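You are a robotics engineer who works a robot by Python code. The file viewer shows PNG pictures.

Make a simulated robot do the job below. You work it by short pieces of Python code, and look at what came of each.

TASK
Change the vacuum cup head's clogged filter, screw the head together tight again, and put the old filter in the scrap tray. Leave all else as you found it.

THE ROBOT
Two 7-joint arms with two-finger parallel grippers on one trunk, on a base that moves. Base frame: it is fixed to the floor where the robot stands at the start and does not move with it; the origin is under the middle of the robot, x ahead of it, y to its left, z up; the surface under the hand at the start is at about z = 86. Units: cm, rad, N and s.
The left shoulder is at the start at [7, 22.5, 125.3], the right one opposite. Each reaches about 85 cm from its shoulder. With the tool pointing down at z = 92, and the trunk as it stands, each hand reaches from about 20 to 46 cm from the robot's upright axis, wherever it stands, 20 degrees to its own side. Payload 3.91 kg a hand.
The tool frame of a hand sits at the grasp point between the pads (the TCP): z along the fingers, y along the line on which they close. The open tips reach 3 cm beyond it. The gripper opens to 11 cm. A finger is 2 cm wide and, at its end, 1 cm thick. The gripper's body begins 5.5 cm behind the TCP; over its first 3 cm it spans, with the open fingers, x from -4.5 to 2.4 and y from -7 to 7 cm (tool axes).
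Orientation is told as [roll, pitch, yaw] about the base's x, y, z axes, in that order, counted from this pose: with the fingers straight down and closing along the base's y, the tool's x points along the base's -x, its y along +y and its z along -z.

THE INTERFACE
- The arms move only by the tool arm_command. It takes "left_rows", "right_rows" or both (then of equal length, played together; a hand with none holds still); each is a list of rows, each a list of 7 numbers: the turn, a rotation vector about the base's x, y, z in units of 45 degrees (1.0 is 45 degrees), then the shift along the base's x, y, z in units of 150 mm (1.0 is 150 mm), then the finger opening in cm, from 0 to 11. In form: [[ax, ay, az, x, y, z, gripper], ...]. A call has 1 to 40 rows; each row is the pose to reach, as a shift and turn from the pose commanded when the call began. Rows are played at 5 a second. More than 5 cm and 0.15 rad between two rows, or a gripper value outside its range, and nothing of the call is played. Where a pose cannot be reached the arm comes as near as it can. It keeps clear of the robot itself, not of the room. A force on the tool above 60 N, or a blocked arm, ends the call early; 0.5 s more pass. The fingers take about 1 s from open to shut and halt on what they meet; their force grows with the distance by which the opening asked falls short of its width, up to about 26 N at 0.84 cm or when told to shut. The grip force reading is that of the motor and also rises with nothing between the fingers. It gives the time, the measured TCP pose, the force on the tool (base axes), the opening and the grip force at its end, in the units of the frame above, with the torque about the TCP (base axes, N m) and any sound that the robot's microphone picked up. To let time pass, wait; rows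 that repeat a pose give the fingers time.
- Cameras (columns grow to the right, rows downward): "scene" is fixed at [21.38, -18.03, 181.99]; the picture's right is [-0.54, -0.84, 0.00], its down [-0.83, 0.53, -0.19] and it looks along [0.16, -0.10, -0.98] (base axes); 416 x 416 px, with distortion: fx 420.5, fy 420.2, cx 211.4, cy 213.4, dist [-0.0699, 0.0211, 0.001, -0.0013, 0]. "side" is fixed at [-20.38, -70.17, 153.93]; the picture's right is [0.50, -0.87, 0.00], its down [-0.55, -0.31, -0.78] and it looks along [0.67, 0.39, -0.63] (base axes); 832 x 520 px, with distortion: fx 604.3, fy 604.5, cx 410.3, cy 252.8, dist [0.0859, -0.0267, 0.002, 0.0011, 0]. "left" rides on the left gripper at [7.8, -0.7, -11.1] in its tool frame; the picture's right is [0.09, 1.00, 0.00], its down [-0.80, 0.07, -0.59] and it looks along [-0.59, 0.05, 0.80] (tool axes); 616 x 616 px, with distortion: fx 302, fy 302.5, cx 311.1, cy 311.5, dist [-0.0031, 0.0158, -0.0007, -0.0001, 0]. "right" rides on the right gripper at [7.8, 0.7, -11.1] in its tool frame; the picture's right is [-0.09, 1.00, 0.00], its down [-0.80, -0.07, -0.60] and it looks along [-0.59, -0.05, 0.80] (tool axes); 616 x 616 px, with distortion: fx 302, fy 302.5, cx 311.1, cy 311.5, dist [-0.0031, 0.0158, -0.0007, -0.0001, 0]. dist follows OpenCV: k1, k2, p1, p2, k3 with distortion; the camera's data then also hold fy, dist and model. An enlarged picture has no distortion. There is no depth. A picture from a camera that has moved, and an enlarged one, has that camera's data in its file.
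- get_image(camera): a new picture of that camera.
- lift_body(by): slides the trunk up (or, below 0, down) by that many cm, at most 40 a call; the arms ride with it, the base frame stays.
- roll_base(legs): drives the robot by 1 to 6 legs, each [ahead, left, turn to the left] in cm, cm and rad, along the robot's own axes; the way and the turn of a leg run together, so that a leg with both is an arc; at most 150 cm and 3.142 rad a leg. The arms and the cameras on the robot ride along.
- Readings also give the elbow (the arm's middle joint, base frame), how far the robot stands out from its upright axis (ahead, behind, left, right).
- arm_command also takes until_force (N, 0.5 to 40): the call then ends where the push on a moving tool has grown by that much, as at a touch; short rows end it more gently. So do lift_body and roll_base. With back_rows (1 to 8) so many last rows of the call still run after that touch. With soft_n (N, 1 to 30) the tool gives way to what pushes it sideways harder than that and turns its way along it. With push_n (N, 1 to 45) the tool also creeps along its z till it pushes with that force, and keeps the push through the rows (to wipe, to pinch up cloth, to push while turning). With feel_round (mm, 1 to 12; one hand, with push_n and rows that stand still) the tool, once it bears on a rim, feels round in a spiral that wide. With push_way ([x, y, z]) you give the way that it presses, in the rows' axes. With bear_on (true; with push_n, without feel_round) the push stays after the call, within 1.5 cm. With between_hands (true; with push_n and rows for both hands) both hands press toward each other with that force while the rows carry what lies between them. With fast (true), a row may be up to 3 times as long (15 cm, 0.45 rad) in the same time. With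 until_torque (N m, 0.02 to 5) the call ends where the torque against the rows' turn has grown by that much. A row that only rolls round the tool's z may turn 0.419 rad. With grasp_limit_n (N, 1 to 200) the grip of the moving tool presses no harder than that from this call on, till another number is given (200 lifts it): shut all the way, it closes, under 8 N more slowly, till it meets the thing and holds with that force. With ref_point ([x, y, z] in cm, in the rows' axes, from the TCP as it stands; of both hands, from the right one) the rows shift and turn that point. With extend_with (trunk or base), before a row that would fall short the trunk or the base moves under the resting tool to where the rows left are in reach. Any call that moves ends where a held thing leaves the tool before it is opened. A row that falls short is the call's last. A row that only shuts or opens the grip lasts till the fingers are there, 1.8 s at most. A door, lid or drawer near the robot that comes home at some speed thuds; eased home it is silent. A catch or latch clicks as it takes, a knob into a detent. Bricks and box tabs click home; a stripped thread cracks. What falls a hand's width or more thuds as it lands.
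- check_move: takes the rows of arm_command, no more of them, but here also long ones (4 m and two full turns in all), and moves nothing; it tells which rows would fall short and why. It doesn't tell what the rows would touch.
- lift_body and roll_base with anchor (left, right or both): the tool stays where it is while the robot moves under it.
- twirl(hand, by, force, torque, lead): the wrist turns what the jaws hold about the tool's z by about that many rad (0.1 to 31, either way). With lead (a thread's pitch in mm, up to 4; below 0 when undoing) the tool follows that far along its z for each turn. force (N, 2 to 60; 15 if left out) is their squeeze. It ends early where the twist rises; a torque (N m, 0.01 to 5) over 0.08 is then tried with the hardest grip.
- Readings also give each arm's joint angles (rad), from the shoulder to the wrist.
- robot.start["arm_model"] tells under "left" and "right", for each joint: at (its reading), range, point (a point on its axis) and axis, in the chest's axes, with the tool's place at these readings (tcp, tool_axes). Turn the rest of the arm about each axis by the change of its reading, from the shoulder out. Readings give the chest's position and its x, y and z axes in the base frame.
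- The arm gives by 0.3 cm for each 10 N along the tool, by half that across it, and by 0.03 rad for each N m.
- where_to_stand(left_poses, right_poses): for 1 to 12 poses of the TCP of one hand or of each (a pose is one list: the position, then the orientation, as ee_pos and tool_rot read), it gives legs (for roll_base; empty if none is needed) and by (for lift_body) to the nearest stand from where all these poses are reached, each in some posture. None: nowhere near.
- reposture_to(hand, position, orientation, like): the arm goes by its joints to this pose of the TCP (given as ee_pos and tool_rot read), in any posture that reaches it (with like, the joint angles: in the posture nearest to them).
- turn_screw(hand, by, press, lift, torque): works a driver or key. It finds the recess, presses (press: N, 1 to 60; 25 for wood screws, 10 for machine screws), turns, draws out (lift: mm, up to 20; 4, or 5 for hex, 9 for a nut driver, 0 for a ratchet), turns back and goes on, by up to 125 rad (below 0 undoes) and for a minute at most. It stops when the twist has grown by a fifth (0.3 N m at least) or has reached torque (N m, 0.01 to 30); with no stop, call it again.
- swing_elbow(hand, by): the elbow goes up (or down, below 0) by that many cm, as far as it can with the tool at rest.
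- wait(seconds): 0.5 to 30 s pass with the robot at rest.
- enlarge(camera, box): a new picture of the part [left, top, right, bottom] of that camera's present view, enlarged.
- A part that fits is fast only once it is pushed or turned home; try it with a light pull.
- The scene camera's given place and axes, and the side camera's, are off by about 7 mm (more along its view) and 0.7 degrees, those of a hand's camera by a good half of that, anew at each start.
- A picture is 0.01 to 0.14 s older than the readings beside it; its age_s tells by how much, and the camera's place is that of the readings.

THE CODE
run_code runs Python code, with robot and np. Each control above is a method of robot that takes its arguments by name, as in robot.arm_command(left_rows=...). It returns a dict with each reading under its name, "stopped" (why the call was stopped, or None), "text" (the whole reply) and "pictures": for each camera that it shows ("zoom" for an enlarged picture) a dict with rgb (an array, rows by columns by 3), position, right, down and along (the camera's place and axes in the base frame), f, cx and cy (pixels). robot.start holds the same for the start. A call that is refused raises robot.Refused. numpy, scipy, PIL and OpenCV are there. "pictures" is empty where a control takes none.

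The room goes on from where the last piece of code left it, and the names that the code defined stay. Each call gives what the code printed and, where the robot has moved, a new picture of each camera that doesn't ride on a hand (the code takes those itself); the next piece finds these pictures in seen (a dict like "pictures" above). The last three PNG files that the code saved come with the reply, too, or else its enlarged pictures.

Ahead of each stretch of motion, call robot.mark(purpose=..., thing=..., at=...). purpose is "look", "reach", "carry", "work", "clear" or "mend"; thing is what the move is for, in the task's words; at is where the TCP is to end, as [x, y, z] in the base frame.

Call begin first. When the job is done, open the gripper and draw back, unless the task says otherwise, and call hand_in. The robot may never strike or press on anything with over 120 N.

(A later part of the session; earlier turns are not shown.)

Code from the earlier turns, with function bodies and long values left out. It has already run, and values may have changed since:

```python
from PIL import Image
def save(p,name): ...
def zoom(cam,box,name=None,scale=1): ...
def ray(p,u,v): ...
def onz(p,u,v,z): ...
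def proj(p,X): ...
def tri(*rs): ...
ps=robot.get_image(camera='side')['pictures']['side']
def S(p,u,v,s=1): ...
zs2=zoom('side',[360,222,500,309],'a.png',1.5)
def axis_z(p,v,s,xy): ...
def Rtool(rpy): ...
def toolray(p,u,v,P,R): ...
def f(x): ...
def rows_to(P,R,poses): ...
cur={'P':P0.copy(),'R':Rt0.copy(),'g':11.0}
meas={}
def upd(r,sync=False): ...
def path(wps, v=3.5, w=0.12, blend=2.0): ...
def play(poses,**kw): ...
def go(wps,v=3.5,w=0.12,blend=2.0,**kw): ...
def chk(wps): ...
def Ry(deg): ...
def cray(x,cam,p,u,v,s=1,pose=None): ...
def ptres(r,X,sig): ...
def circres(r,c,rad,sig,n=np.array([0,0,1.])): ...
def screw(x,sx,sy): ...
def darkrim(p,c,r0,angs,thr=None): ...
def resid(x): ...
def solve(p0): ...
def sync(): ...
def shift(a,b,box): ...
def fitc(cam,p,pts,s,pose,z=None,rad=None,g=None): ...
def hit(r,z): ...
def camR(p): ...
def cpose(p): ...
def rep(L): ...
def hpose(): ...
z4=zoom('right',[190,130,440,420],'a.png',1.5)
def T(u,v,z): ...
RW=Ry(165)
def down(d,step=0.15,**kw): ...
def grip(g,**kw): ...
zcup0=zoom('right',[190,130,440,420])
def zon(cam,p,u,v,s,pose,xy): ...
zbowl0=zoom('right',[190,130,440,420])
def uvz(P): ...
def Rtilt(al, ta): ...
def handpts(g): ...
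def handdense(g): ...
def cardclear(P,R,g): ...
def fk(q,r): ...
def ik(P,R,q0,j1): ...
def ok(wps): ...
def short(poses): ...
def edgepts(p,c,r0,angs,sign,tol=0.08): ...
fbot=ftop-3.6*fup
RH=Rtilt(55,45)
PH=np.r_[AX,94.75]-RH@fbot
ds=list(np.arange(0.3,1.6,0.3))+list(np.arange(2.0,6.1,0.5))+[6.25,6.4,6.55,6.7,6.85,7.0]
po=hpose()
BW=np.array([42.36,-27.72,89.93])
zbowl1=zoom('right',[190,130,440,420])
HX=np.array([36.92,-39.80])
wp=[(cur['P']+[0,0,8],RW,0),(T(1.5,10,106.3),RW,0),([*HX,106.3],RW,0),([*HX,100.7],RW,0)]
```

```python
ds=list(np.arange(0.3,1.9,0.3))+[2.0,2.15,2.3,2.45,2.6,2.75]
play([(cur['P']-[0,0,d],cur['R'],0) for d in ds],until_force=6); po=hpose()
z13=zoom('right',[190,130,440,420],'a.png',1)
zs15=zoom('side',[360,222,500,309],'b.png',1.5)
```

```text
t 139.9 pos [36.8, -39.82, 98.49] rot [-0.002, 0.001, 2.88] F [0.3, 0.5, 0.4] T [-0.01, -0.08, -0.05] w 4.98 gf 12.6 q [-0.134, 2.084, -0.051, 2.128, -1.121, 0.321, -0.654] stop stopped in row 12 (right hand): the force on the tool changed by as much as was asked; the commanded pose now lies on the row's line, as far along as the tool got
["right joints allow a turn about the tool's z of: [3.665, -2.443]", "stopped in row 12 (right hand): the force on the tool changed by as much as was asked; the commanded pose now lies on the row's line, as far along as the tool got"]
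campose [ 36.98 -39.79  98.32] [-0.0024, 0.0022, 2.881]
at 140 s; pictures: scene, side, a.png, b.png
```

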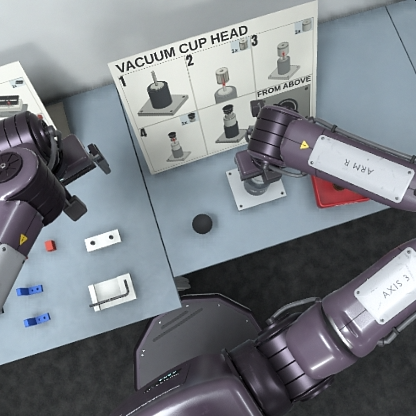

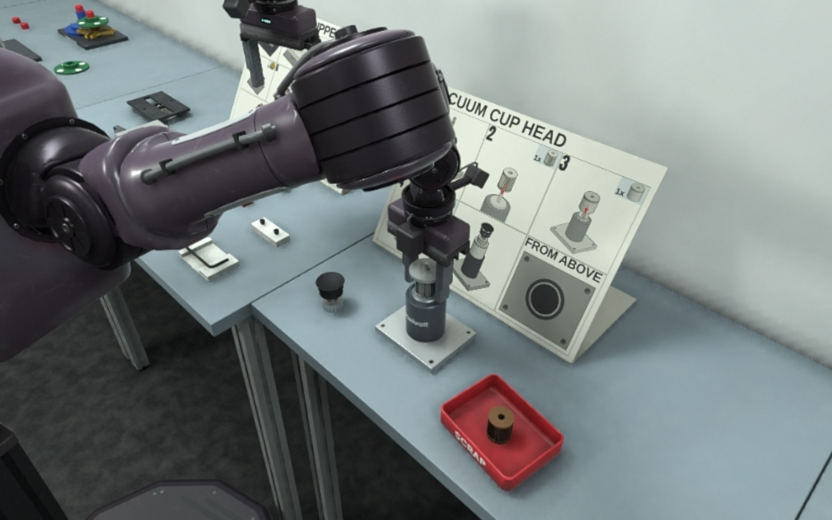

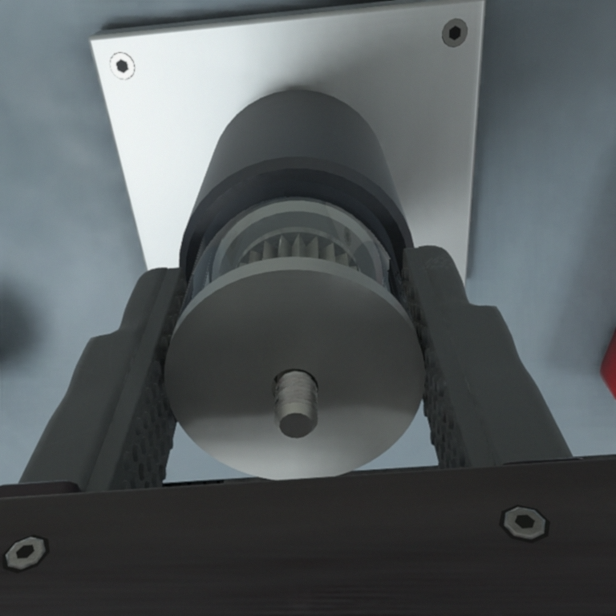

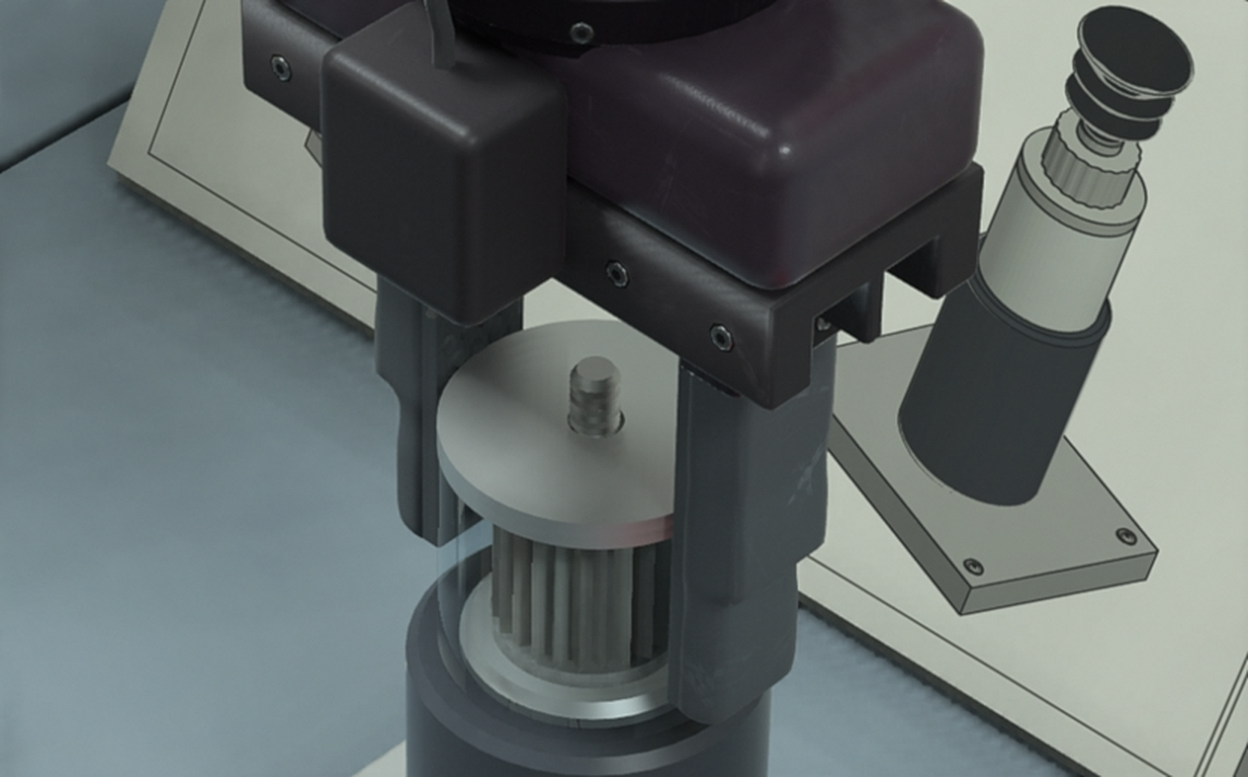

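```python
sync()
CP=np.array([35.07,-23.75,89.4])
wp=[(np.r_[cur['P'][:2],104.8],RW,6.6),(T(-3.5,9,104.5),RW,6.5),(CP+[0,0,7.5],RW,6.4),(CP,RW,6.0)]
if ok(wp):
    robot.mark(purpose='clear',thing='filter bowl',at=[*HX,104.8])
    grip(6.6)
    robot.mark(purpose='reach',thing='vacuum cup',at=list(CP))
    go(wp,v=2.8); hpose()
zcup1=zoom('right',[190,130,440,420])
Image.fromarray(np.hstack([zcup0['rgb'],zcup1['rgb']])).save('a.png')
zs16=zoom('side',[360,222,500,309],'b.png',1.5)
```

```text
every row is in reach
t 140.4 pos [36.75, -39.8, 98.48] rot [-0.004, -0.001, 2.88] F [-0.5, -0.2, 0.4] T [-0.03, -0.04, 0.01] w 6.57 gf 0.0 q [-0.134, 2.084, -0.052, 2.129, -1.121, 0.321, -0.654] stop None
["right joints allow a turn about the tool's z of: [3.665, -2.443]"]
t 143.6 pos [34.93, -23.71, 89.43] rot [-0.001, -0.003, 2.878] F [0.1, 0.8, -0.2] T [0.02, -0.04, 0.02] w 6.17 gf 0.0 q [-0.841, 2.368, 0.457, 2.295, -0.843, 0.049, -0.058] stop None
["right joints allow a turn about the tool's z of: [3.142, -2.967]"]
campose [ 35.01 -23.84  89.42] [-0.0032, -0.003, 2.8783]
at 144 s; pictures: scene, side, a.png, b.png
```

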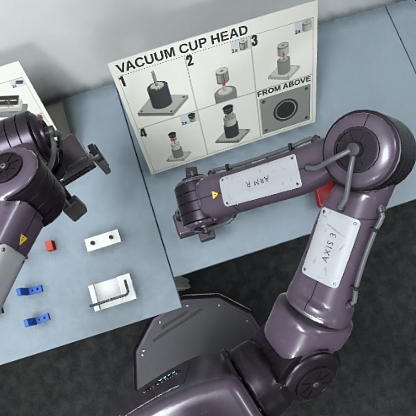

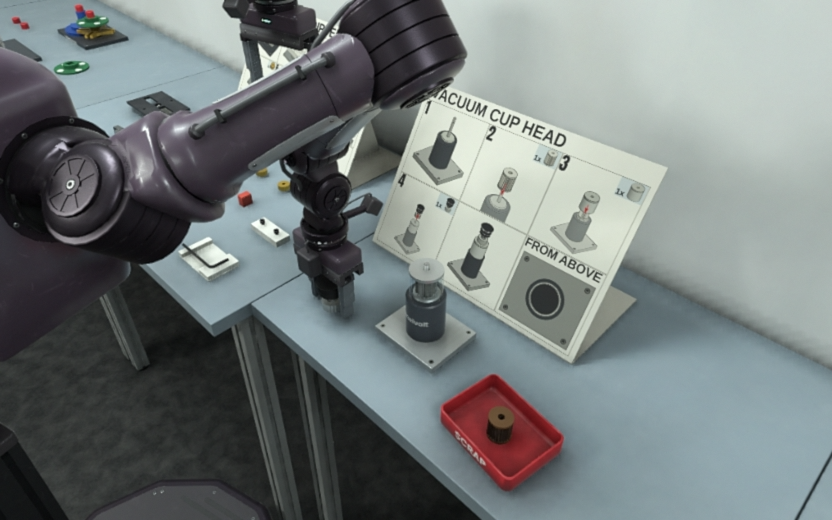

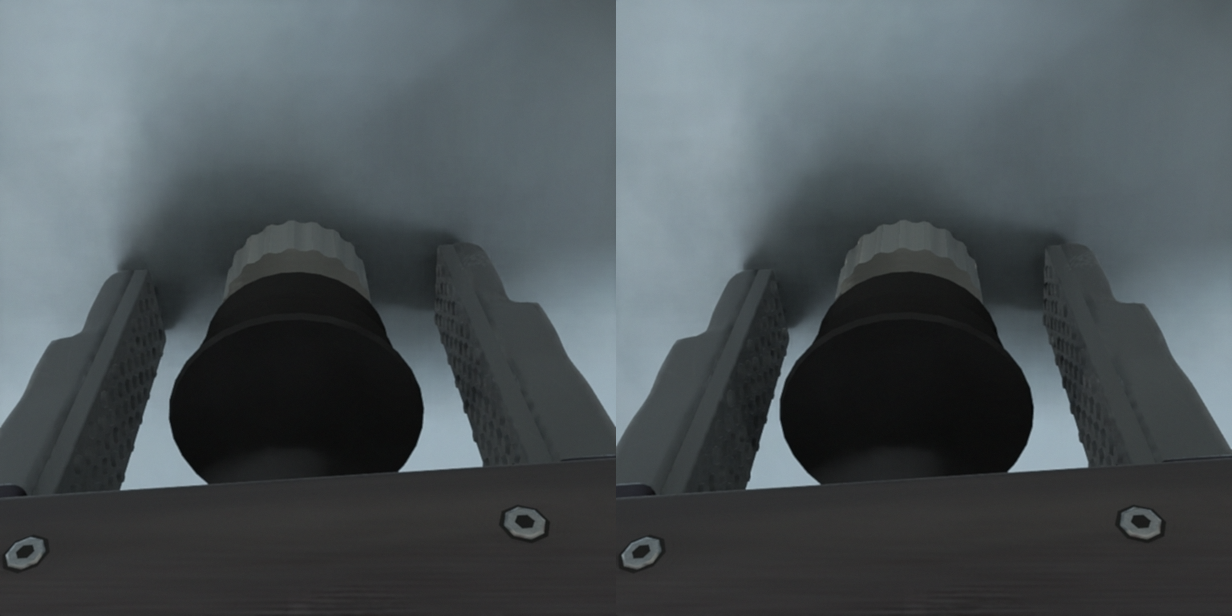

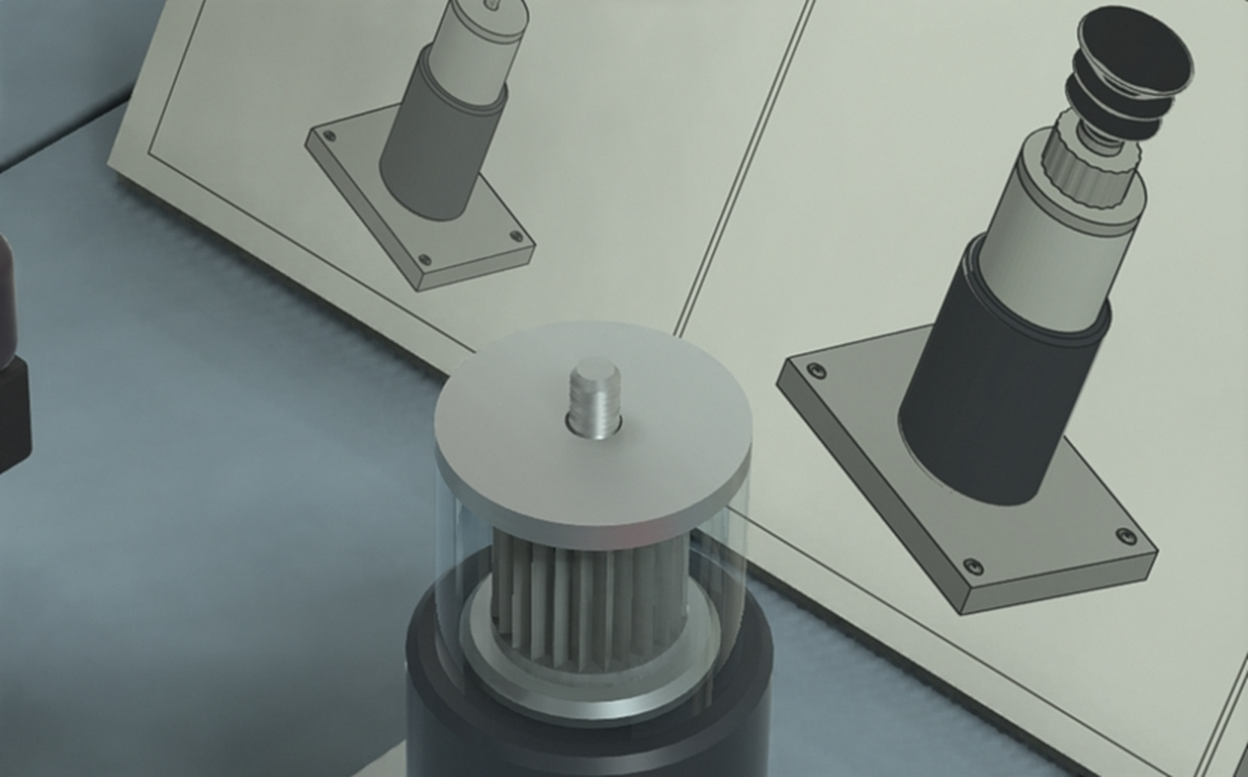

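```python
grip(0,grasp_limit_n=18); cg2=hpose()
zcup2=zoom('right',[190,130,440,420])
robot.mark(purpose='carry',thing='vacuum cup',at=[*HX,102.9])
wp=[(cur['P']+[0,0,7],RW,0),(T(-3.5,9,105.3),RW,0),([*HX,105.6],RW,0),([*HX,104.1],RW,0)]
if 4.1<meas['r']['right_grip_width']<4.7 and ok(wp):
    go(wp,v=2.3,blend=2); hpose()
z14=zoom('right',[190,130,440,420],'a.png',2)
zs17=zoom('side',[360,222,500,309],'b.png',1.5)
Image.fromarray(np.hstack([zcup2['rgb'],z4['rgb']])).save('c.png')
```

```text
t 145.2 pos [34.9, -23.82, 89.47] rot [0.001, -0.002, 2.878] F [0.7, -0.5, 2.2] T [0.03, 0.0, 0.03] w 4.33 gf 16.7 q [-0.841, 2.37, 0.459, 2.293, -0.845, 0.051, -0.054] stop None
["right joints allow a turn about the tool's z of: [3.142, -2.967]"]
campose [ 34.93 -23.79  89.52] [-0.0007, -0.0017, 2.8789]
every row is in reach
t 148.5 pos [36.76, -39.72, 104.09] rot [0.0, -0.005, 2.879] F [0.6, -0.1, -0.7] T [-0.01, -0.01, 0.04] w 4.33 gf 16.3 q [-0.01, 2.175, -0.028, 2.128, -1.192, 0.482, -0.661] stop None
["right joints allow a turn about the tool's z of: [3.665, -2.443]"]
campose [ 36.89 -39.85 104.06] [0.0021, -0.0039, 2.8783]
at 148 s; pictures: scene, side, a.png, b.png, c.png
```

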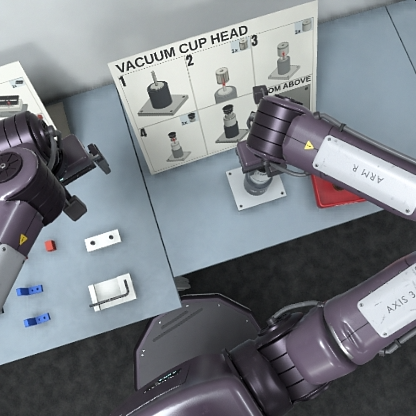

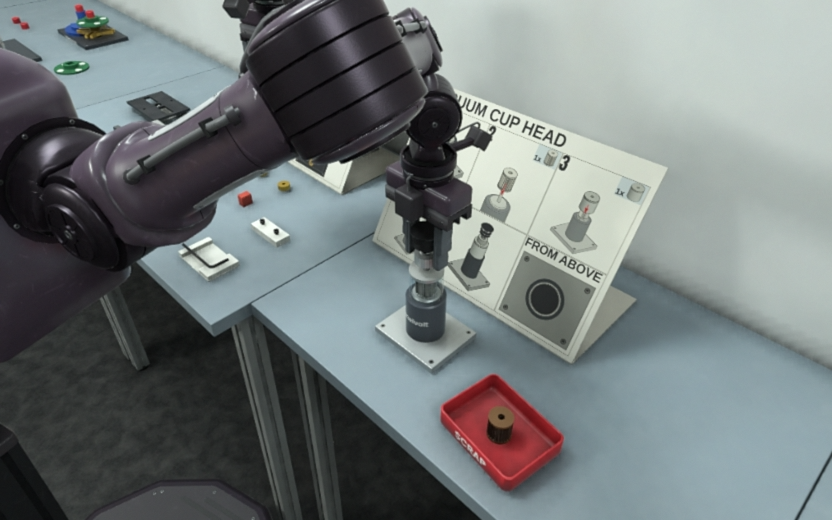

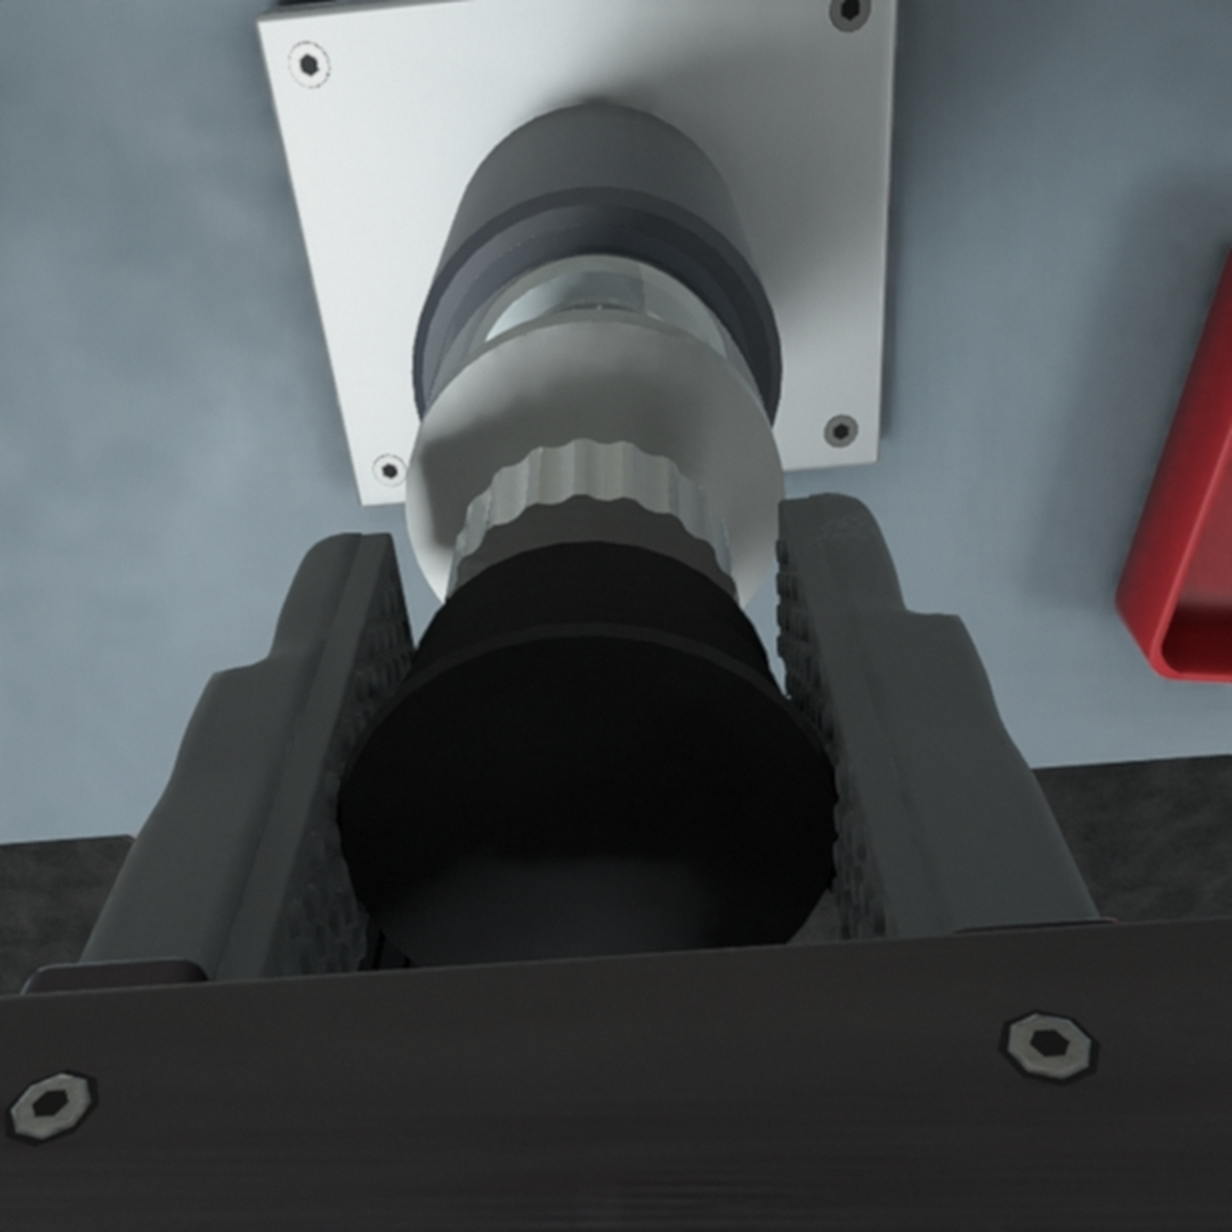

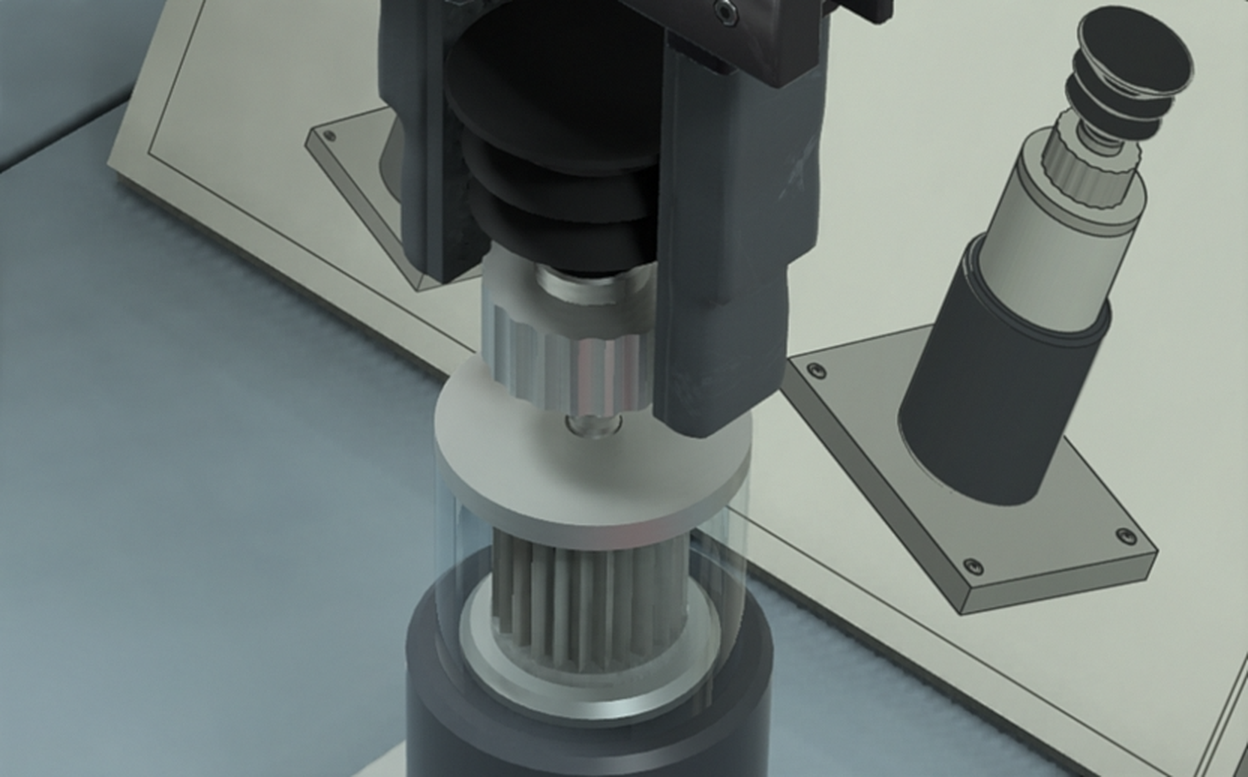

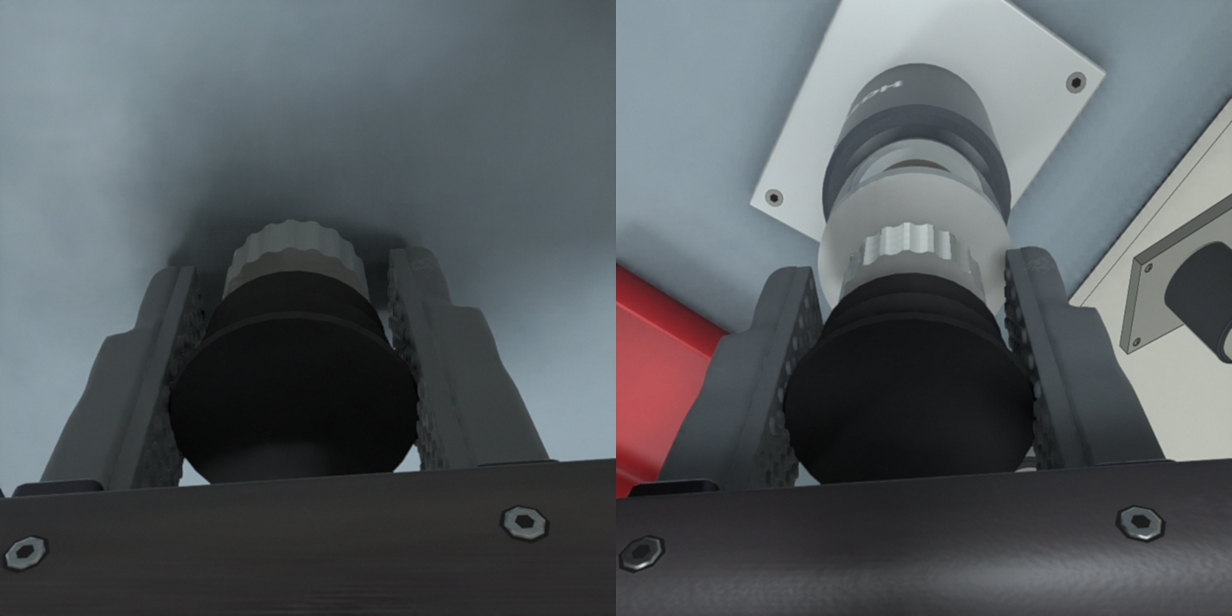

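```python
ds=np.arange(0.15,1.55,0.15)
play([(cur['P']+[0.066,-0.056,-d],cur['R'],0) for d in ds],until_force=4); po=hpose()
z15=zoom('right',[190,130,440,420],'a.png',1.5)
zs18=zoom('side',[360,222,500,309],'b.png',1.5)
print(shift(zs2,zs18,(335,205,425,240)))
```

```text
t 150.7 pos [36.79, -39.79, 103.04] rot [-0.001, -0.003, 2.879] F [-1.8, 0.1, 0.1] T [0.01, -0.04, 0.01] w 4.33 gf 16.5 q [-0.031, 2.161, -0.038, 2.126, -1.175, 0.456, -0.661] stop stopped in row 9 (right hand): the force on the tool changed by as much as was asked; the commanded pose now lies on the row's line, as far along as the tool got
["right joints allow a turn about the tool's z of: [3.665, -2.443]", "stopped in row 9 (right hand): the force on the tool changed by as much as was asked; the commanded pose now lies on the row's line, as far along as the tool got"]
campose [ 36.93 -39.91 103.01] [0.0001, -0.0027, 2.8789]
(0.25, -17.0, 0.9486263990402222)
at 151 s; pictures: scene, side, a.png, b.png
```

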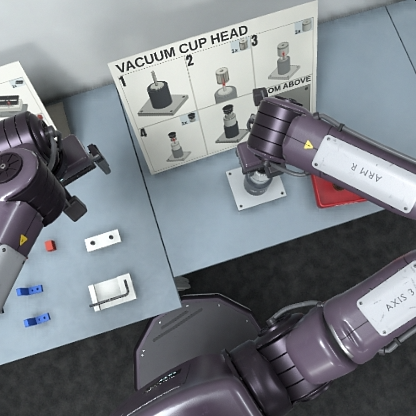

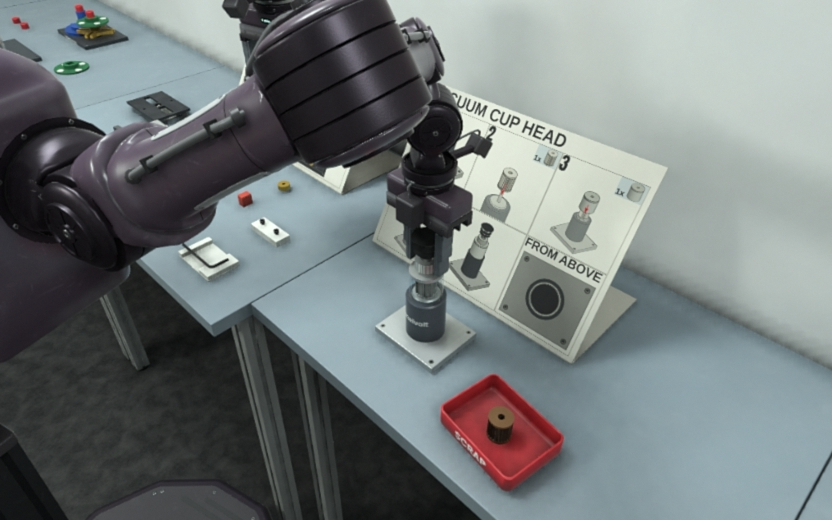

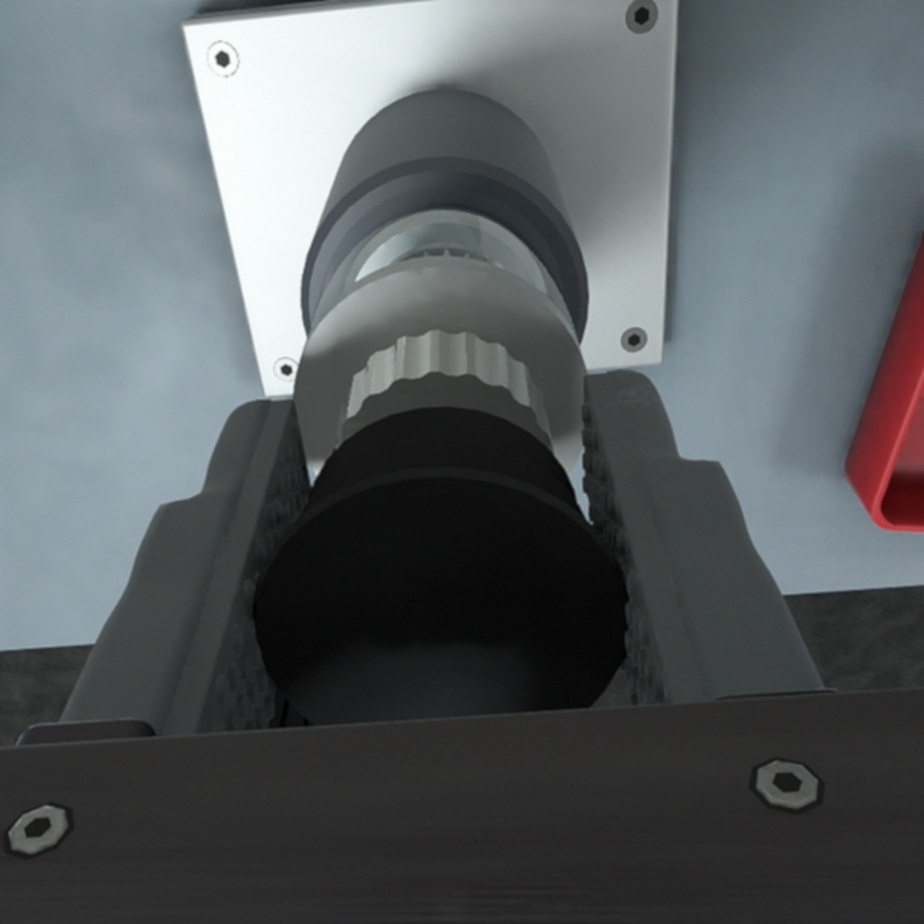

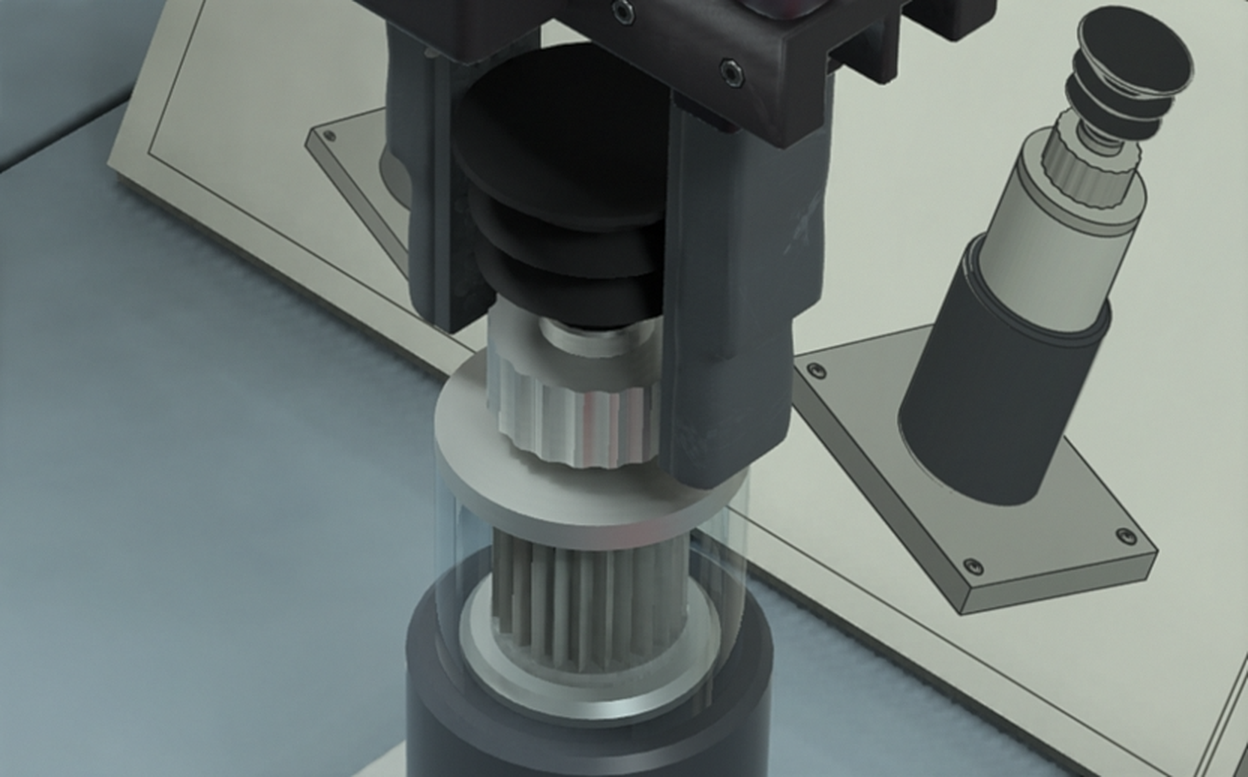

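```python
robot.mark(purpose='work',thing='vacuum cup',at=[*HX,102.5])
r=robot.twirl(hand='right',by=6.28,force=15,lead=1.25)
upd(r,True); hpose()
zs19=zoom('side',[360,222,500,309],'b.png',1.5)
print(shift(zs2,zs19,(335,205,425,240)))
```

```text
t 164.6 pos [36.58, -39.78, 102.86] rot [0.002, 0.001, -0.257] F [-0.4, -0.3, -0.4] T [0.02, 0.02, 0.0] w 6.57 gf 0.1 q [-0.073, 1.902, 0.159, 2.096, -1.466, 0.325, 2.41] stop None
['fingers rolled: 6.283', 'strokes: 3']
campose [ 36.68 -39.7  102.89] [0.0026, 0.0017, -0.255]
(1.5, -12.25, 0.7242279052734375)
at 165 s; pictures: scene, side, b.png
```

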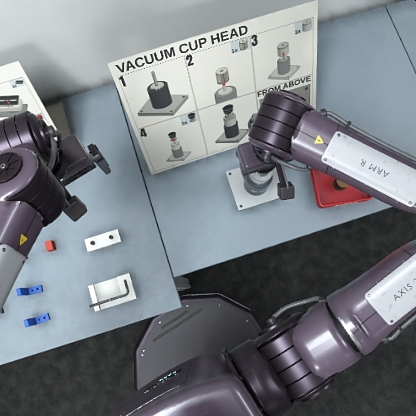

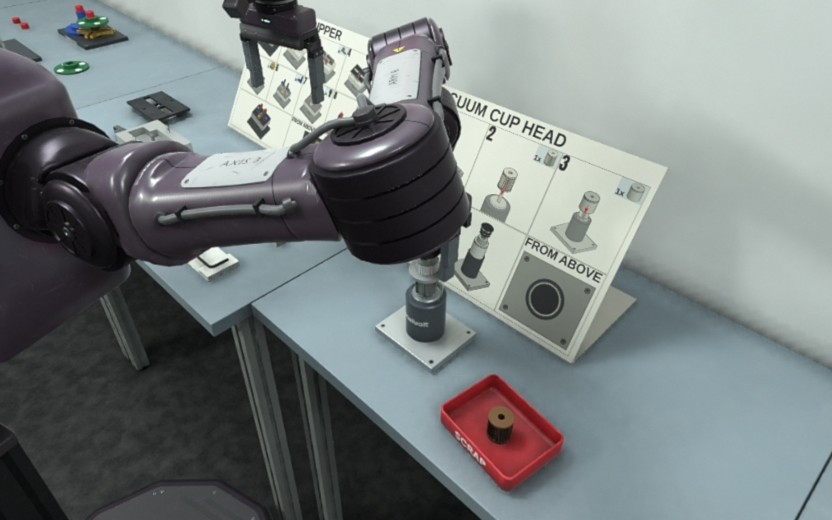

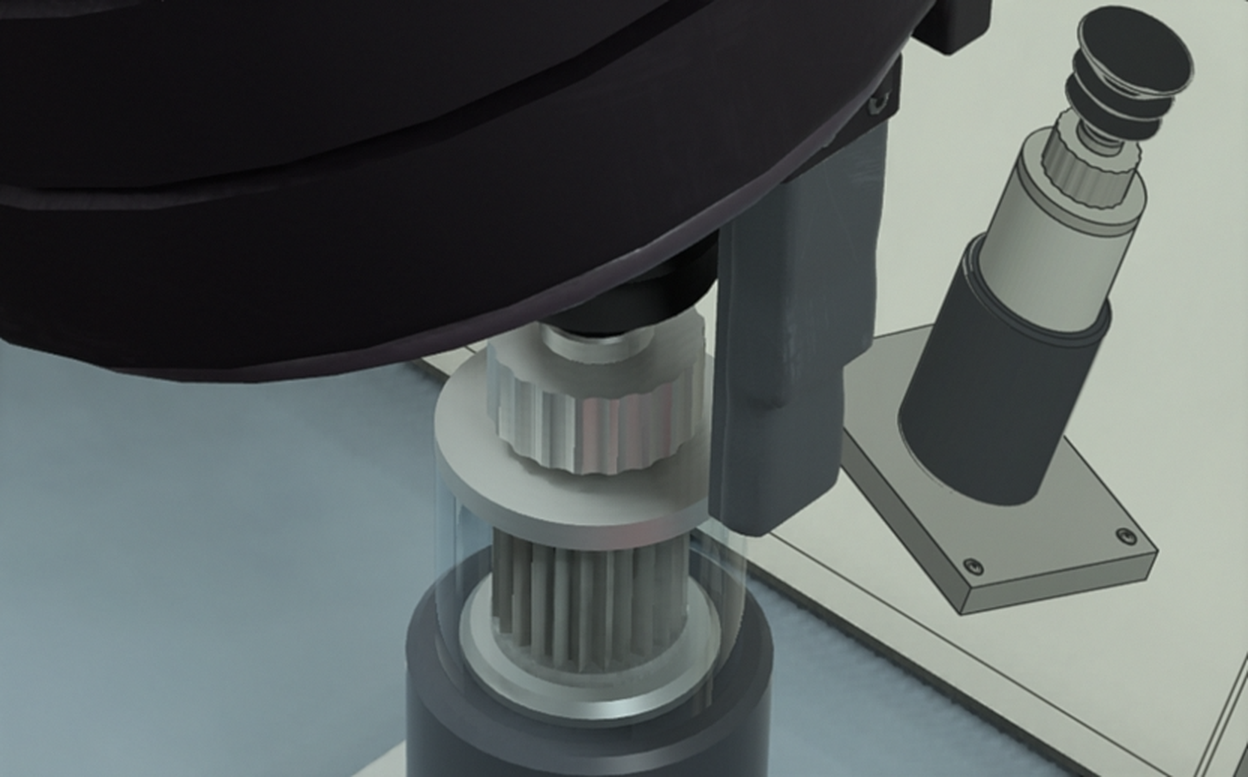

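```python
robot.mark(purpose='work',thing='vacuum cup',at=[*HX,102.5])
r=robot.twirl(hand='right',by=25,force=15,torque=0.6,lead=1.25)
upd(r,True); hpose(); print(r['text'])
z16=zoom('right',[190,130,440,420],'a.png',1.5)
zs20=zoom('side',[360,222,500,309],'b.png',1.5)
print(shift(zs2,zs20,(365,220,435,262)))
```

```text
t 232.4 pos [36.7, -39.87, 102.62] rot [-0.005, -0.001, -2.104] F [0.1, -0.3, -0.3] T [0.0, -0.01, 0.01] w 6.61 gf 0.1 q [-0.04, 2.257, -0.105, 2.143, -1.045, 0.485, -1.929] stop the twist at the wrist rose to the torque asked for
['fingers rolled: 19.548', 'strokes: 10', 'stopped: the twist at the wrist rose to the torque asked for']
campose [ 36.76 -39.81 102.59] [-0.0029, 0.0012, -2.1021]
clock: 232.4
left_ee_pos: [49.03, -7.61, 116.26]
left_tool_rot: [0.002, 0.003, -0.001]
left_contact_force: [-0.2, -0.1, 1.1]
left_mean force: [0.02, 0.03, 0.46]
left_torque: [-0.02, 0.01, -0.02]
left_grip_width: 11.0
left_gripper_force: 0.2
left_joint angles: [2.597, -0.223, -2.37, 1.36, -0.616, 1.171, -2.948]
left_elbow: [23.2, 14.29, 145.37]
right_ee_pos: [36.7, -39.87, 102.62]
right_tool_rot: [-0.005, -0.001, -2.104]
right_contact_force: [0.1, -0.3, -0.3]
right_mean force: [0.54, 0.21, 0.12]
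right_torque: [0.0, -0.01, 0.01]
right_grip_width: 6.61
right_gripper_force: 0.1
right_joint angles: [-0.04, 2.257, -0.105, 2.143, -1.045, 0.485, -1.929]
right_elbow: [9.58, -46.09, 140.35]
trunk travel left (down, up): [-70.9, 23.1]
robot x, y, heading: [0.13, 0.14, -0.003]
stands out: [53.6, 26.5, 28.8, 54.0]
chest position: [0.29, -0.25, 121.41]
chest axes: [[1.0, -0.0001, -0.0033], [0.0001, 1.0, 0.0022], [0.0033, -0.0022, 1.0]]
fingers rolled: 19.548
strokes: 10
stopped: the twist at the wrist rose to the torque asked for
(-0.5, 0.0, 0.9536635279655457)
at 232 s; pictures: scene, side, a.png, b.png
```

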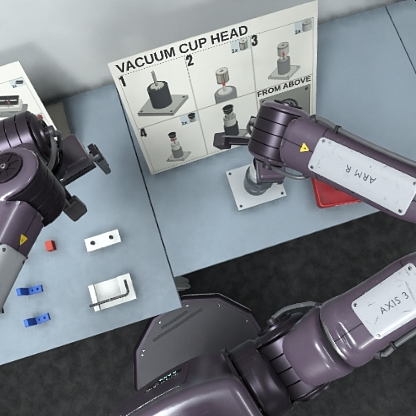

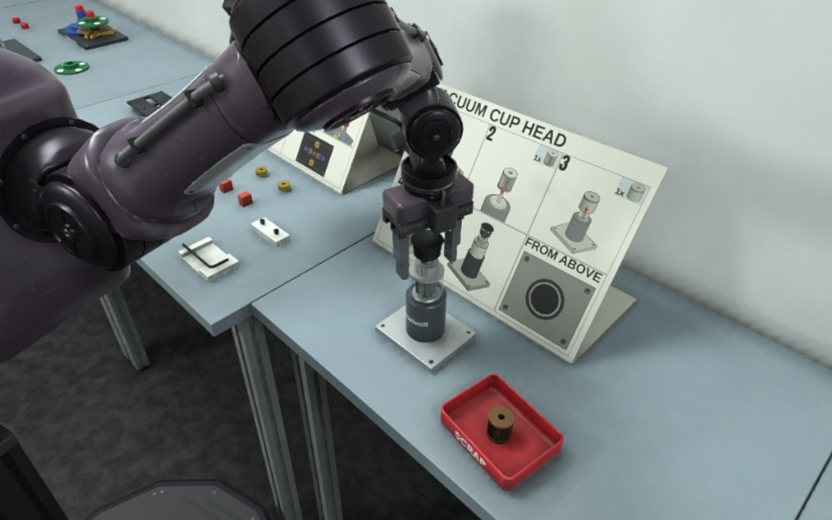

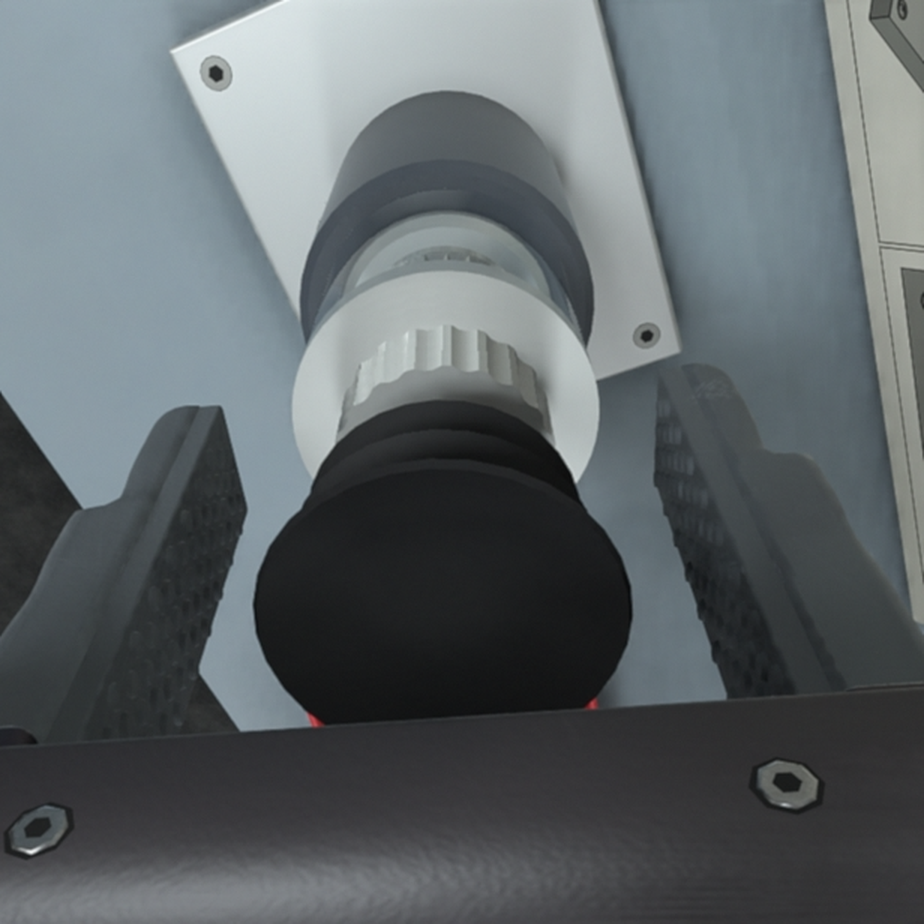

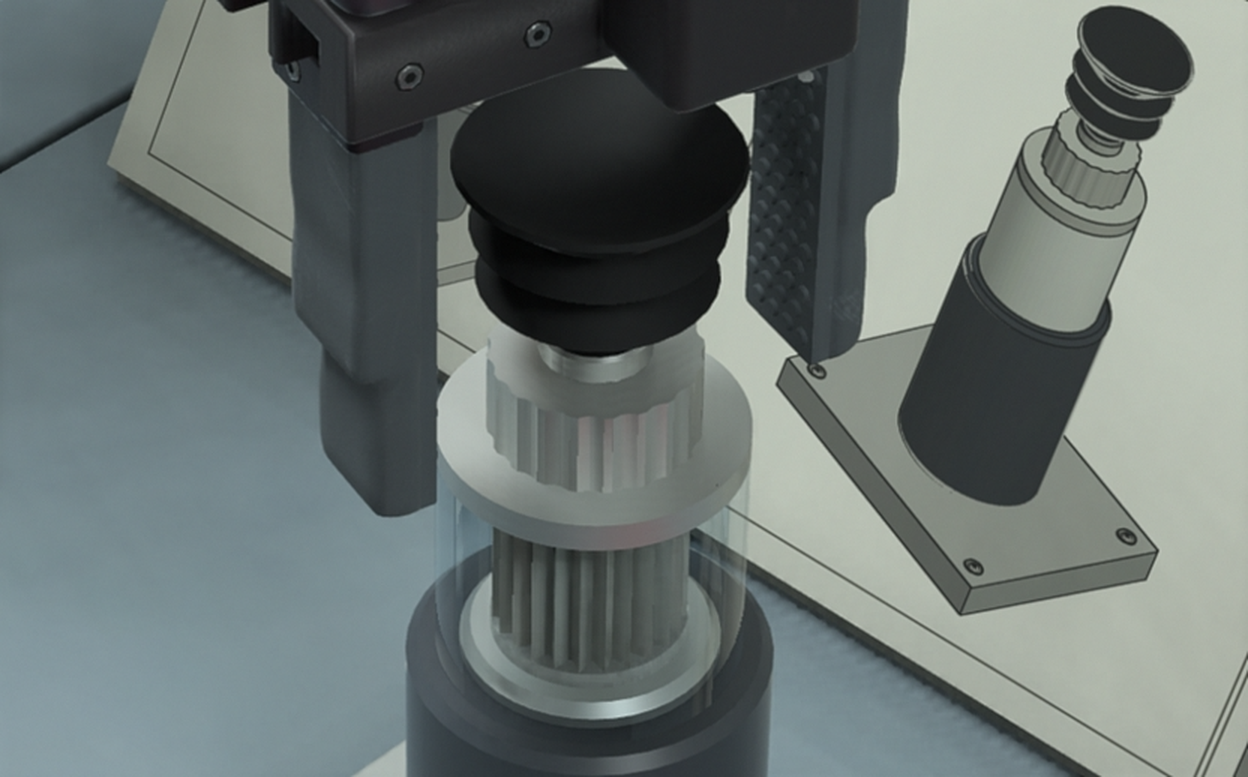

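```python
sync(); cur['g']=6.6
end=cur['P']+[-3,-3,15]
robot.mark(purpose='clear',thing='vacuum cup head',at=list(end))
wp=[(cur['P']+[0,0,7],cur['R'],9),(end,cur['R'],11)]
if ok(wp): go(wp)
zs21=zoom('side',[360,222,500,309]); 
Image.fromarray(np.hstack([zs2['rgb'][:,200:620],zs21['rgb'][:,200:620]])).resize((1260,777)).save('a.png')
pe=robot.get_image(camera='side')['pictures']['side']
Image.fromarray(np.vstack([ps['rgb'],pe['rgb']])).save('b.png')
```

```text
every row is in reach
t 234.1 pos [33.7, -42.88, 117.68] rot [0.002, 0.006, -2.104] F [-0.3, -0.1, 0.4] T [0.04, -0.03, 0.01] w 10.76 gf 0.1 q [0.26, 2.499, -0.136, 2.018, -1.276, 0.883, -2.215] stop None
["right joints allow a turn about the tool's z of: [5.236, -0.698]"]
at 234 s; pictures: scene, side, a.png, b.png
```

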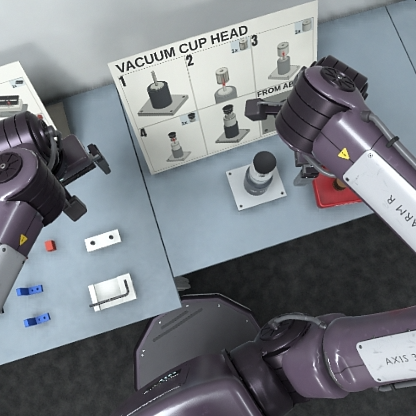

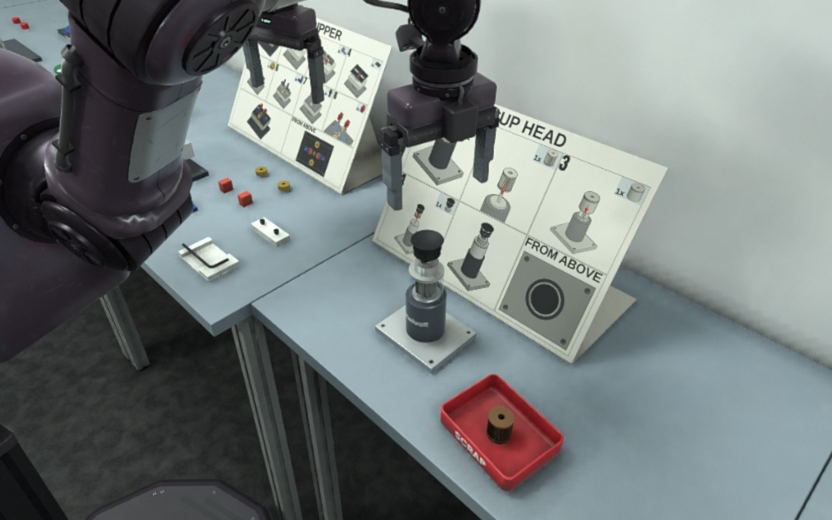

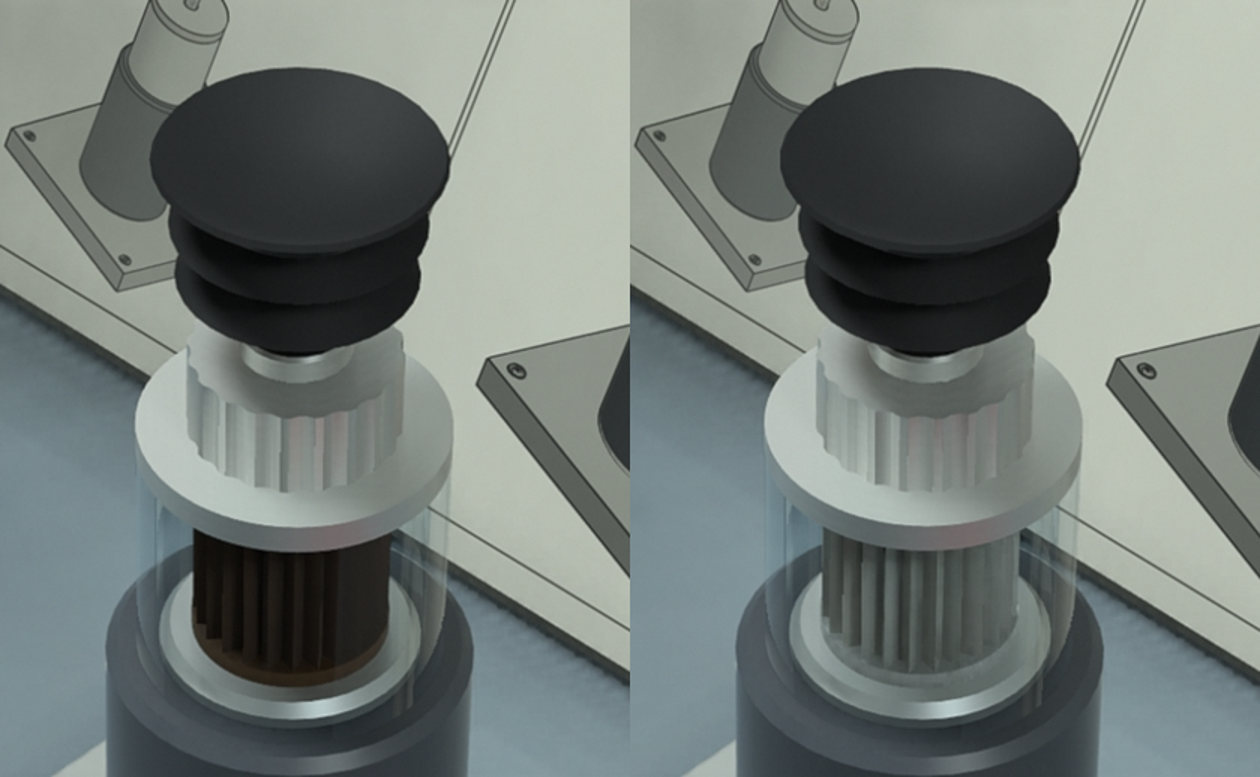

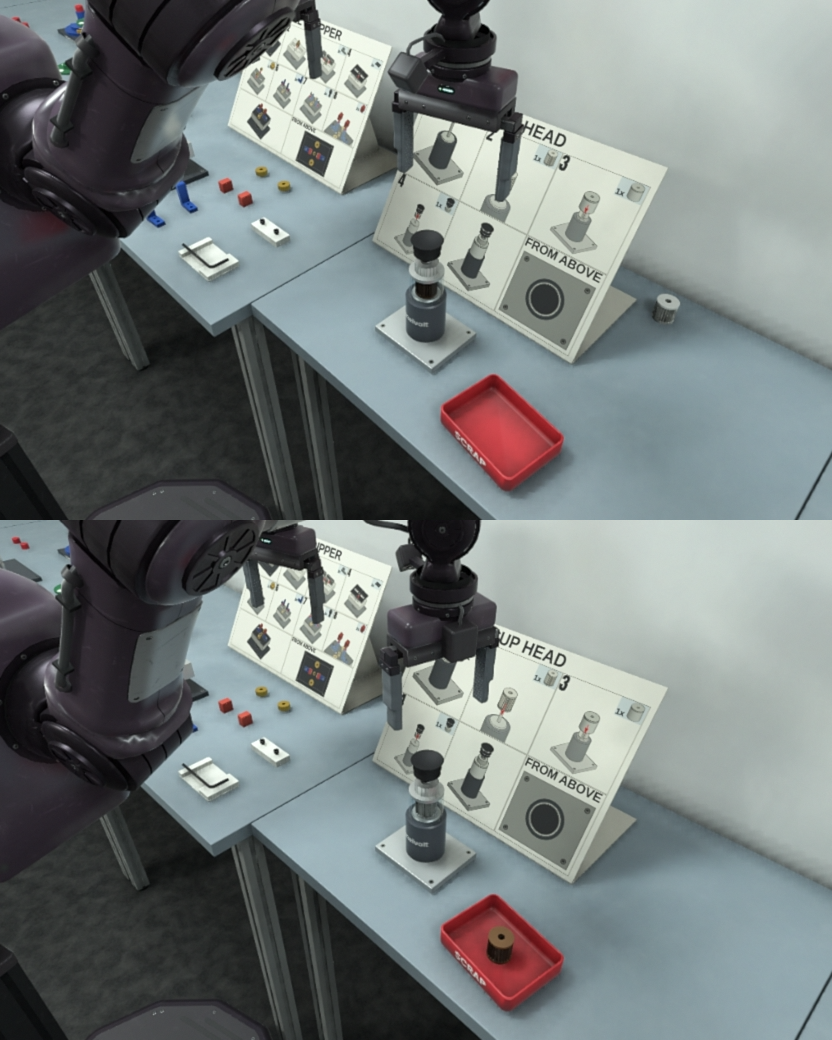

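Request:
hand_in()

```text
Handed in.
```

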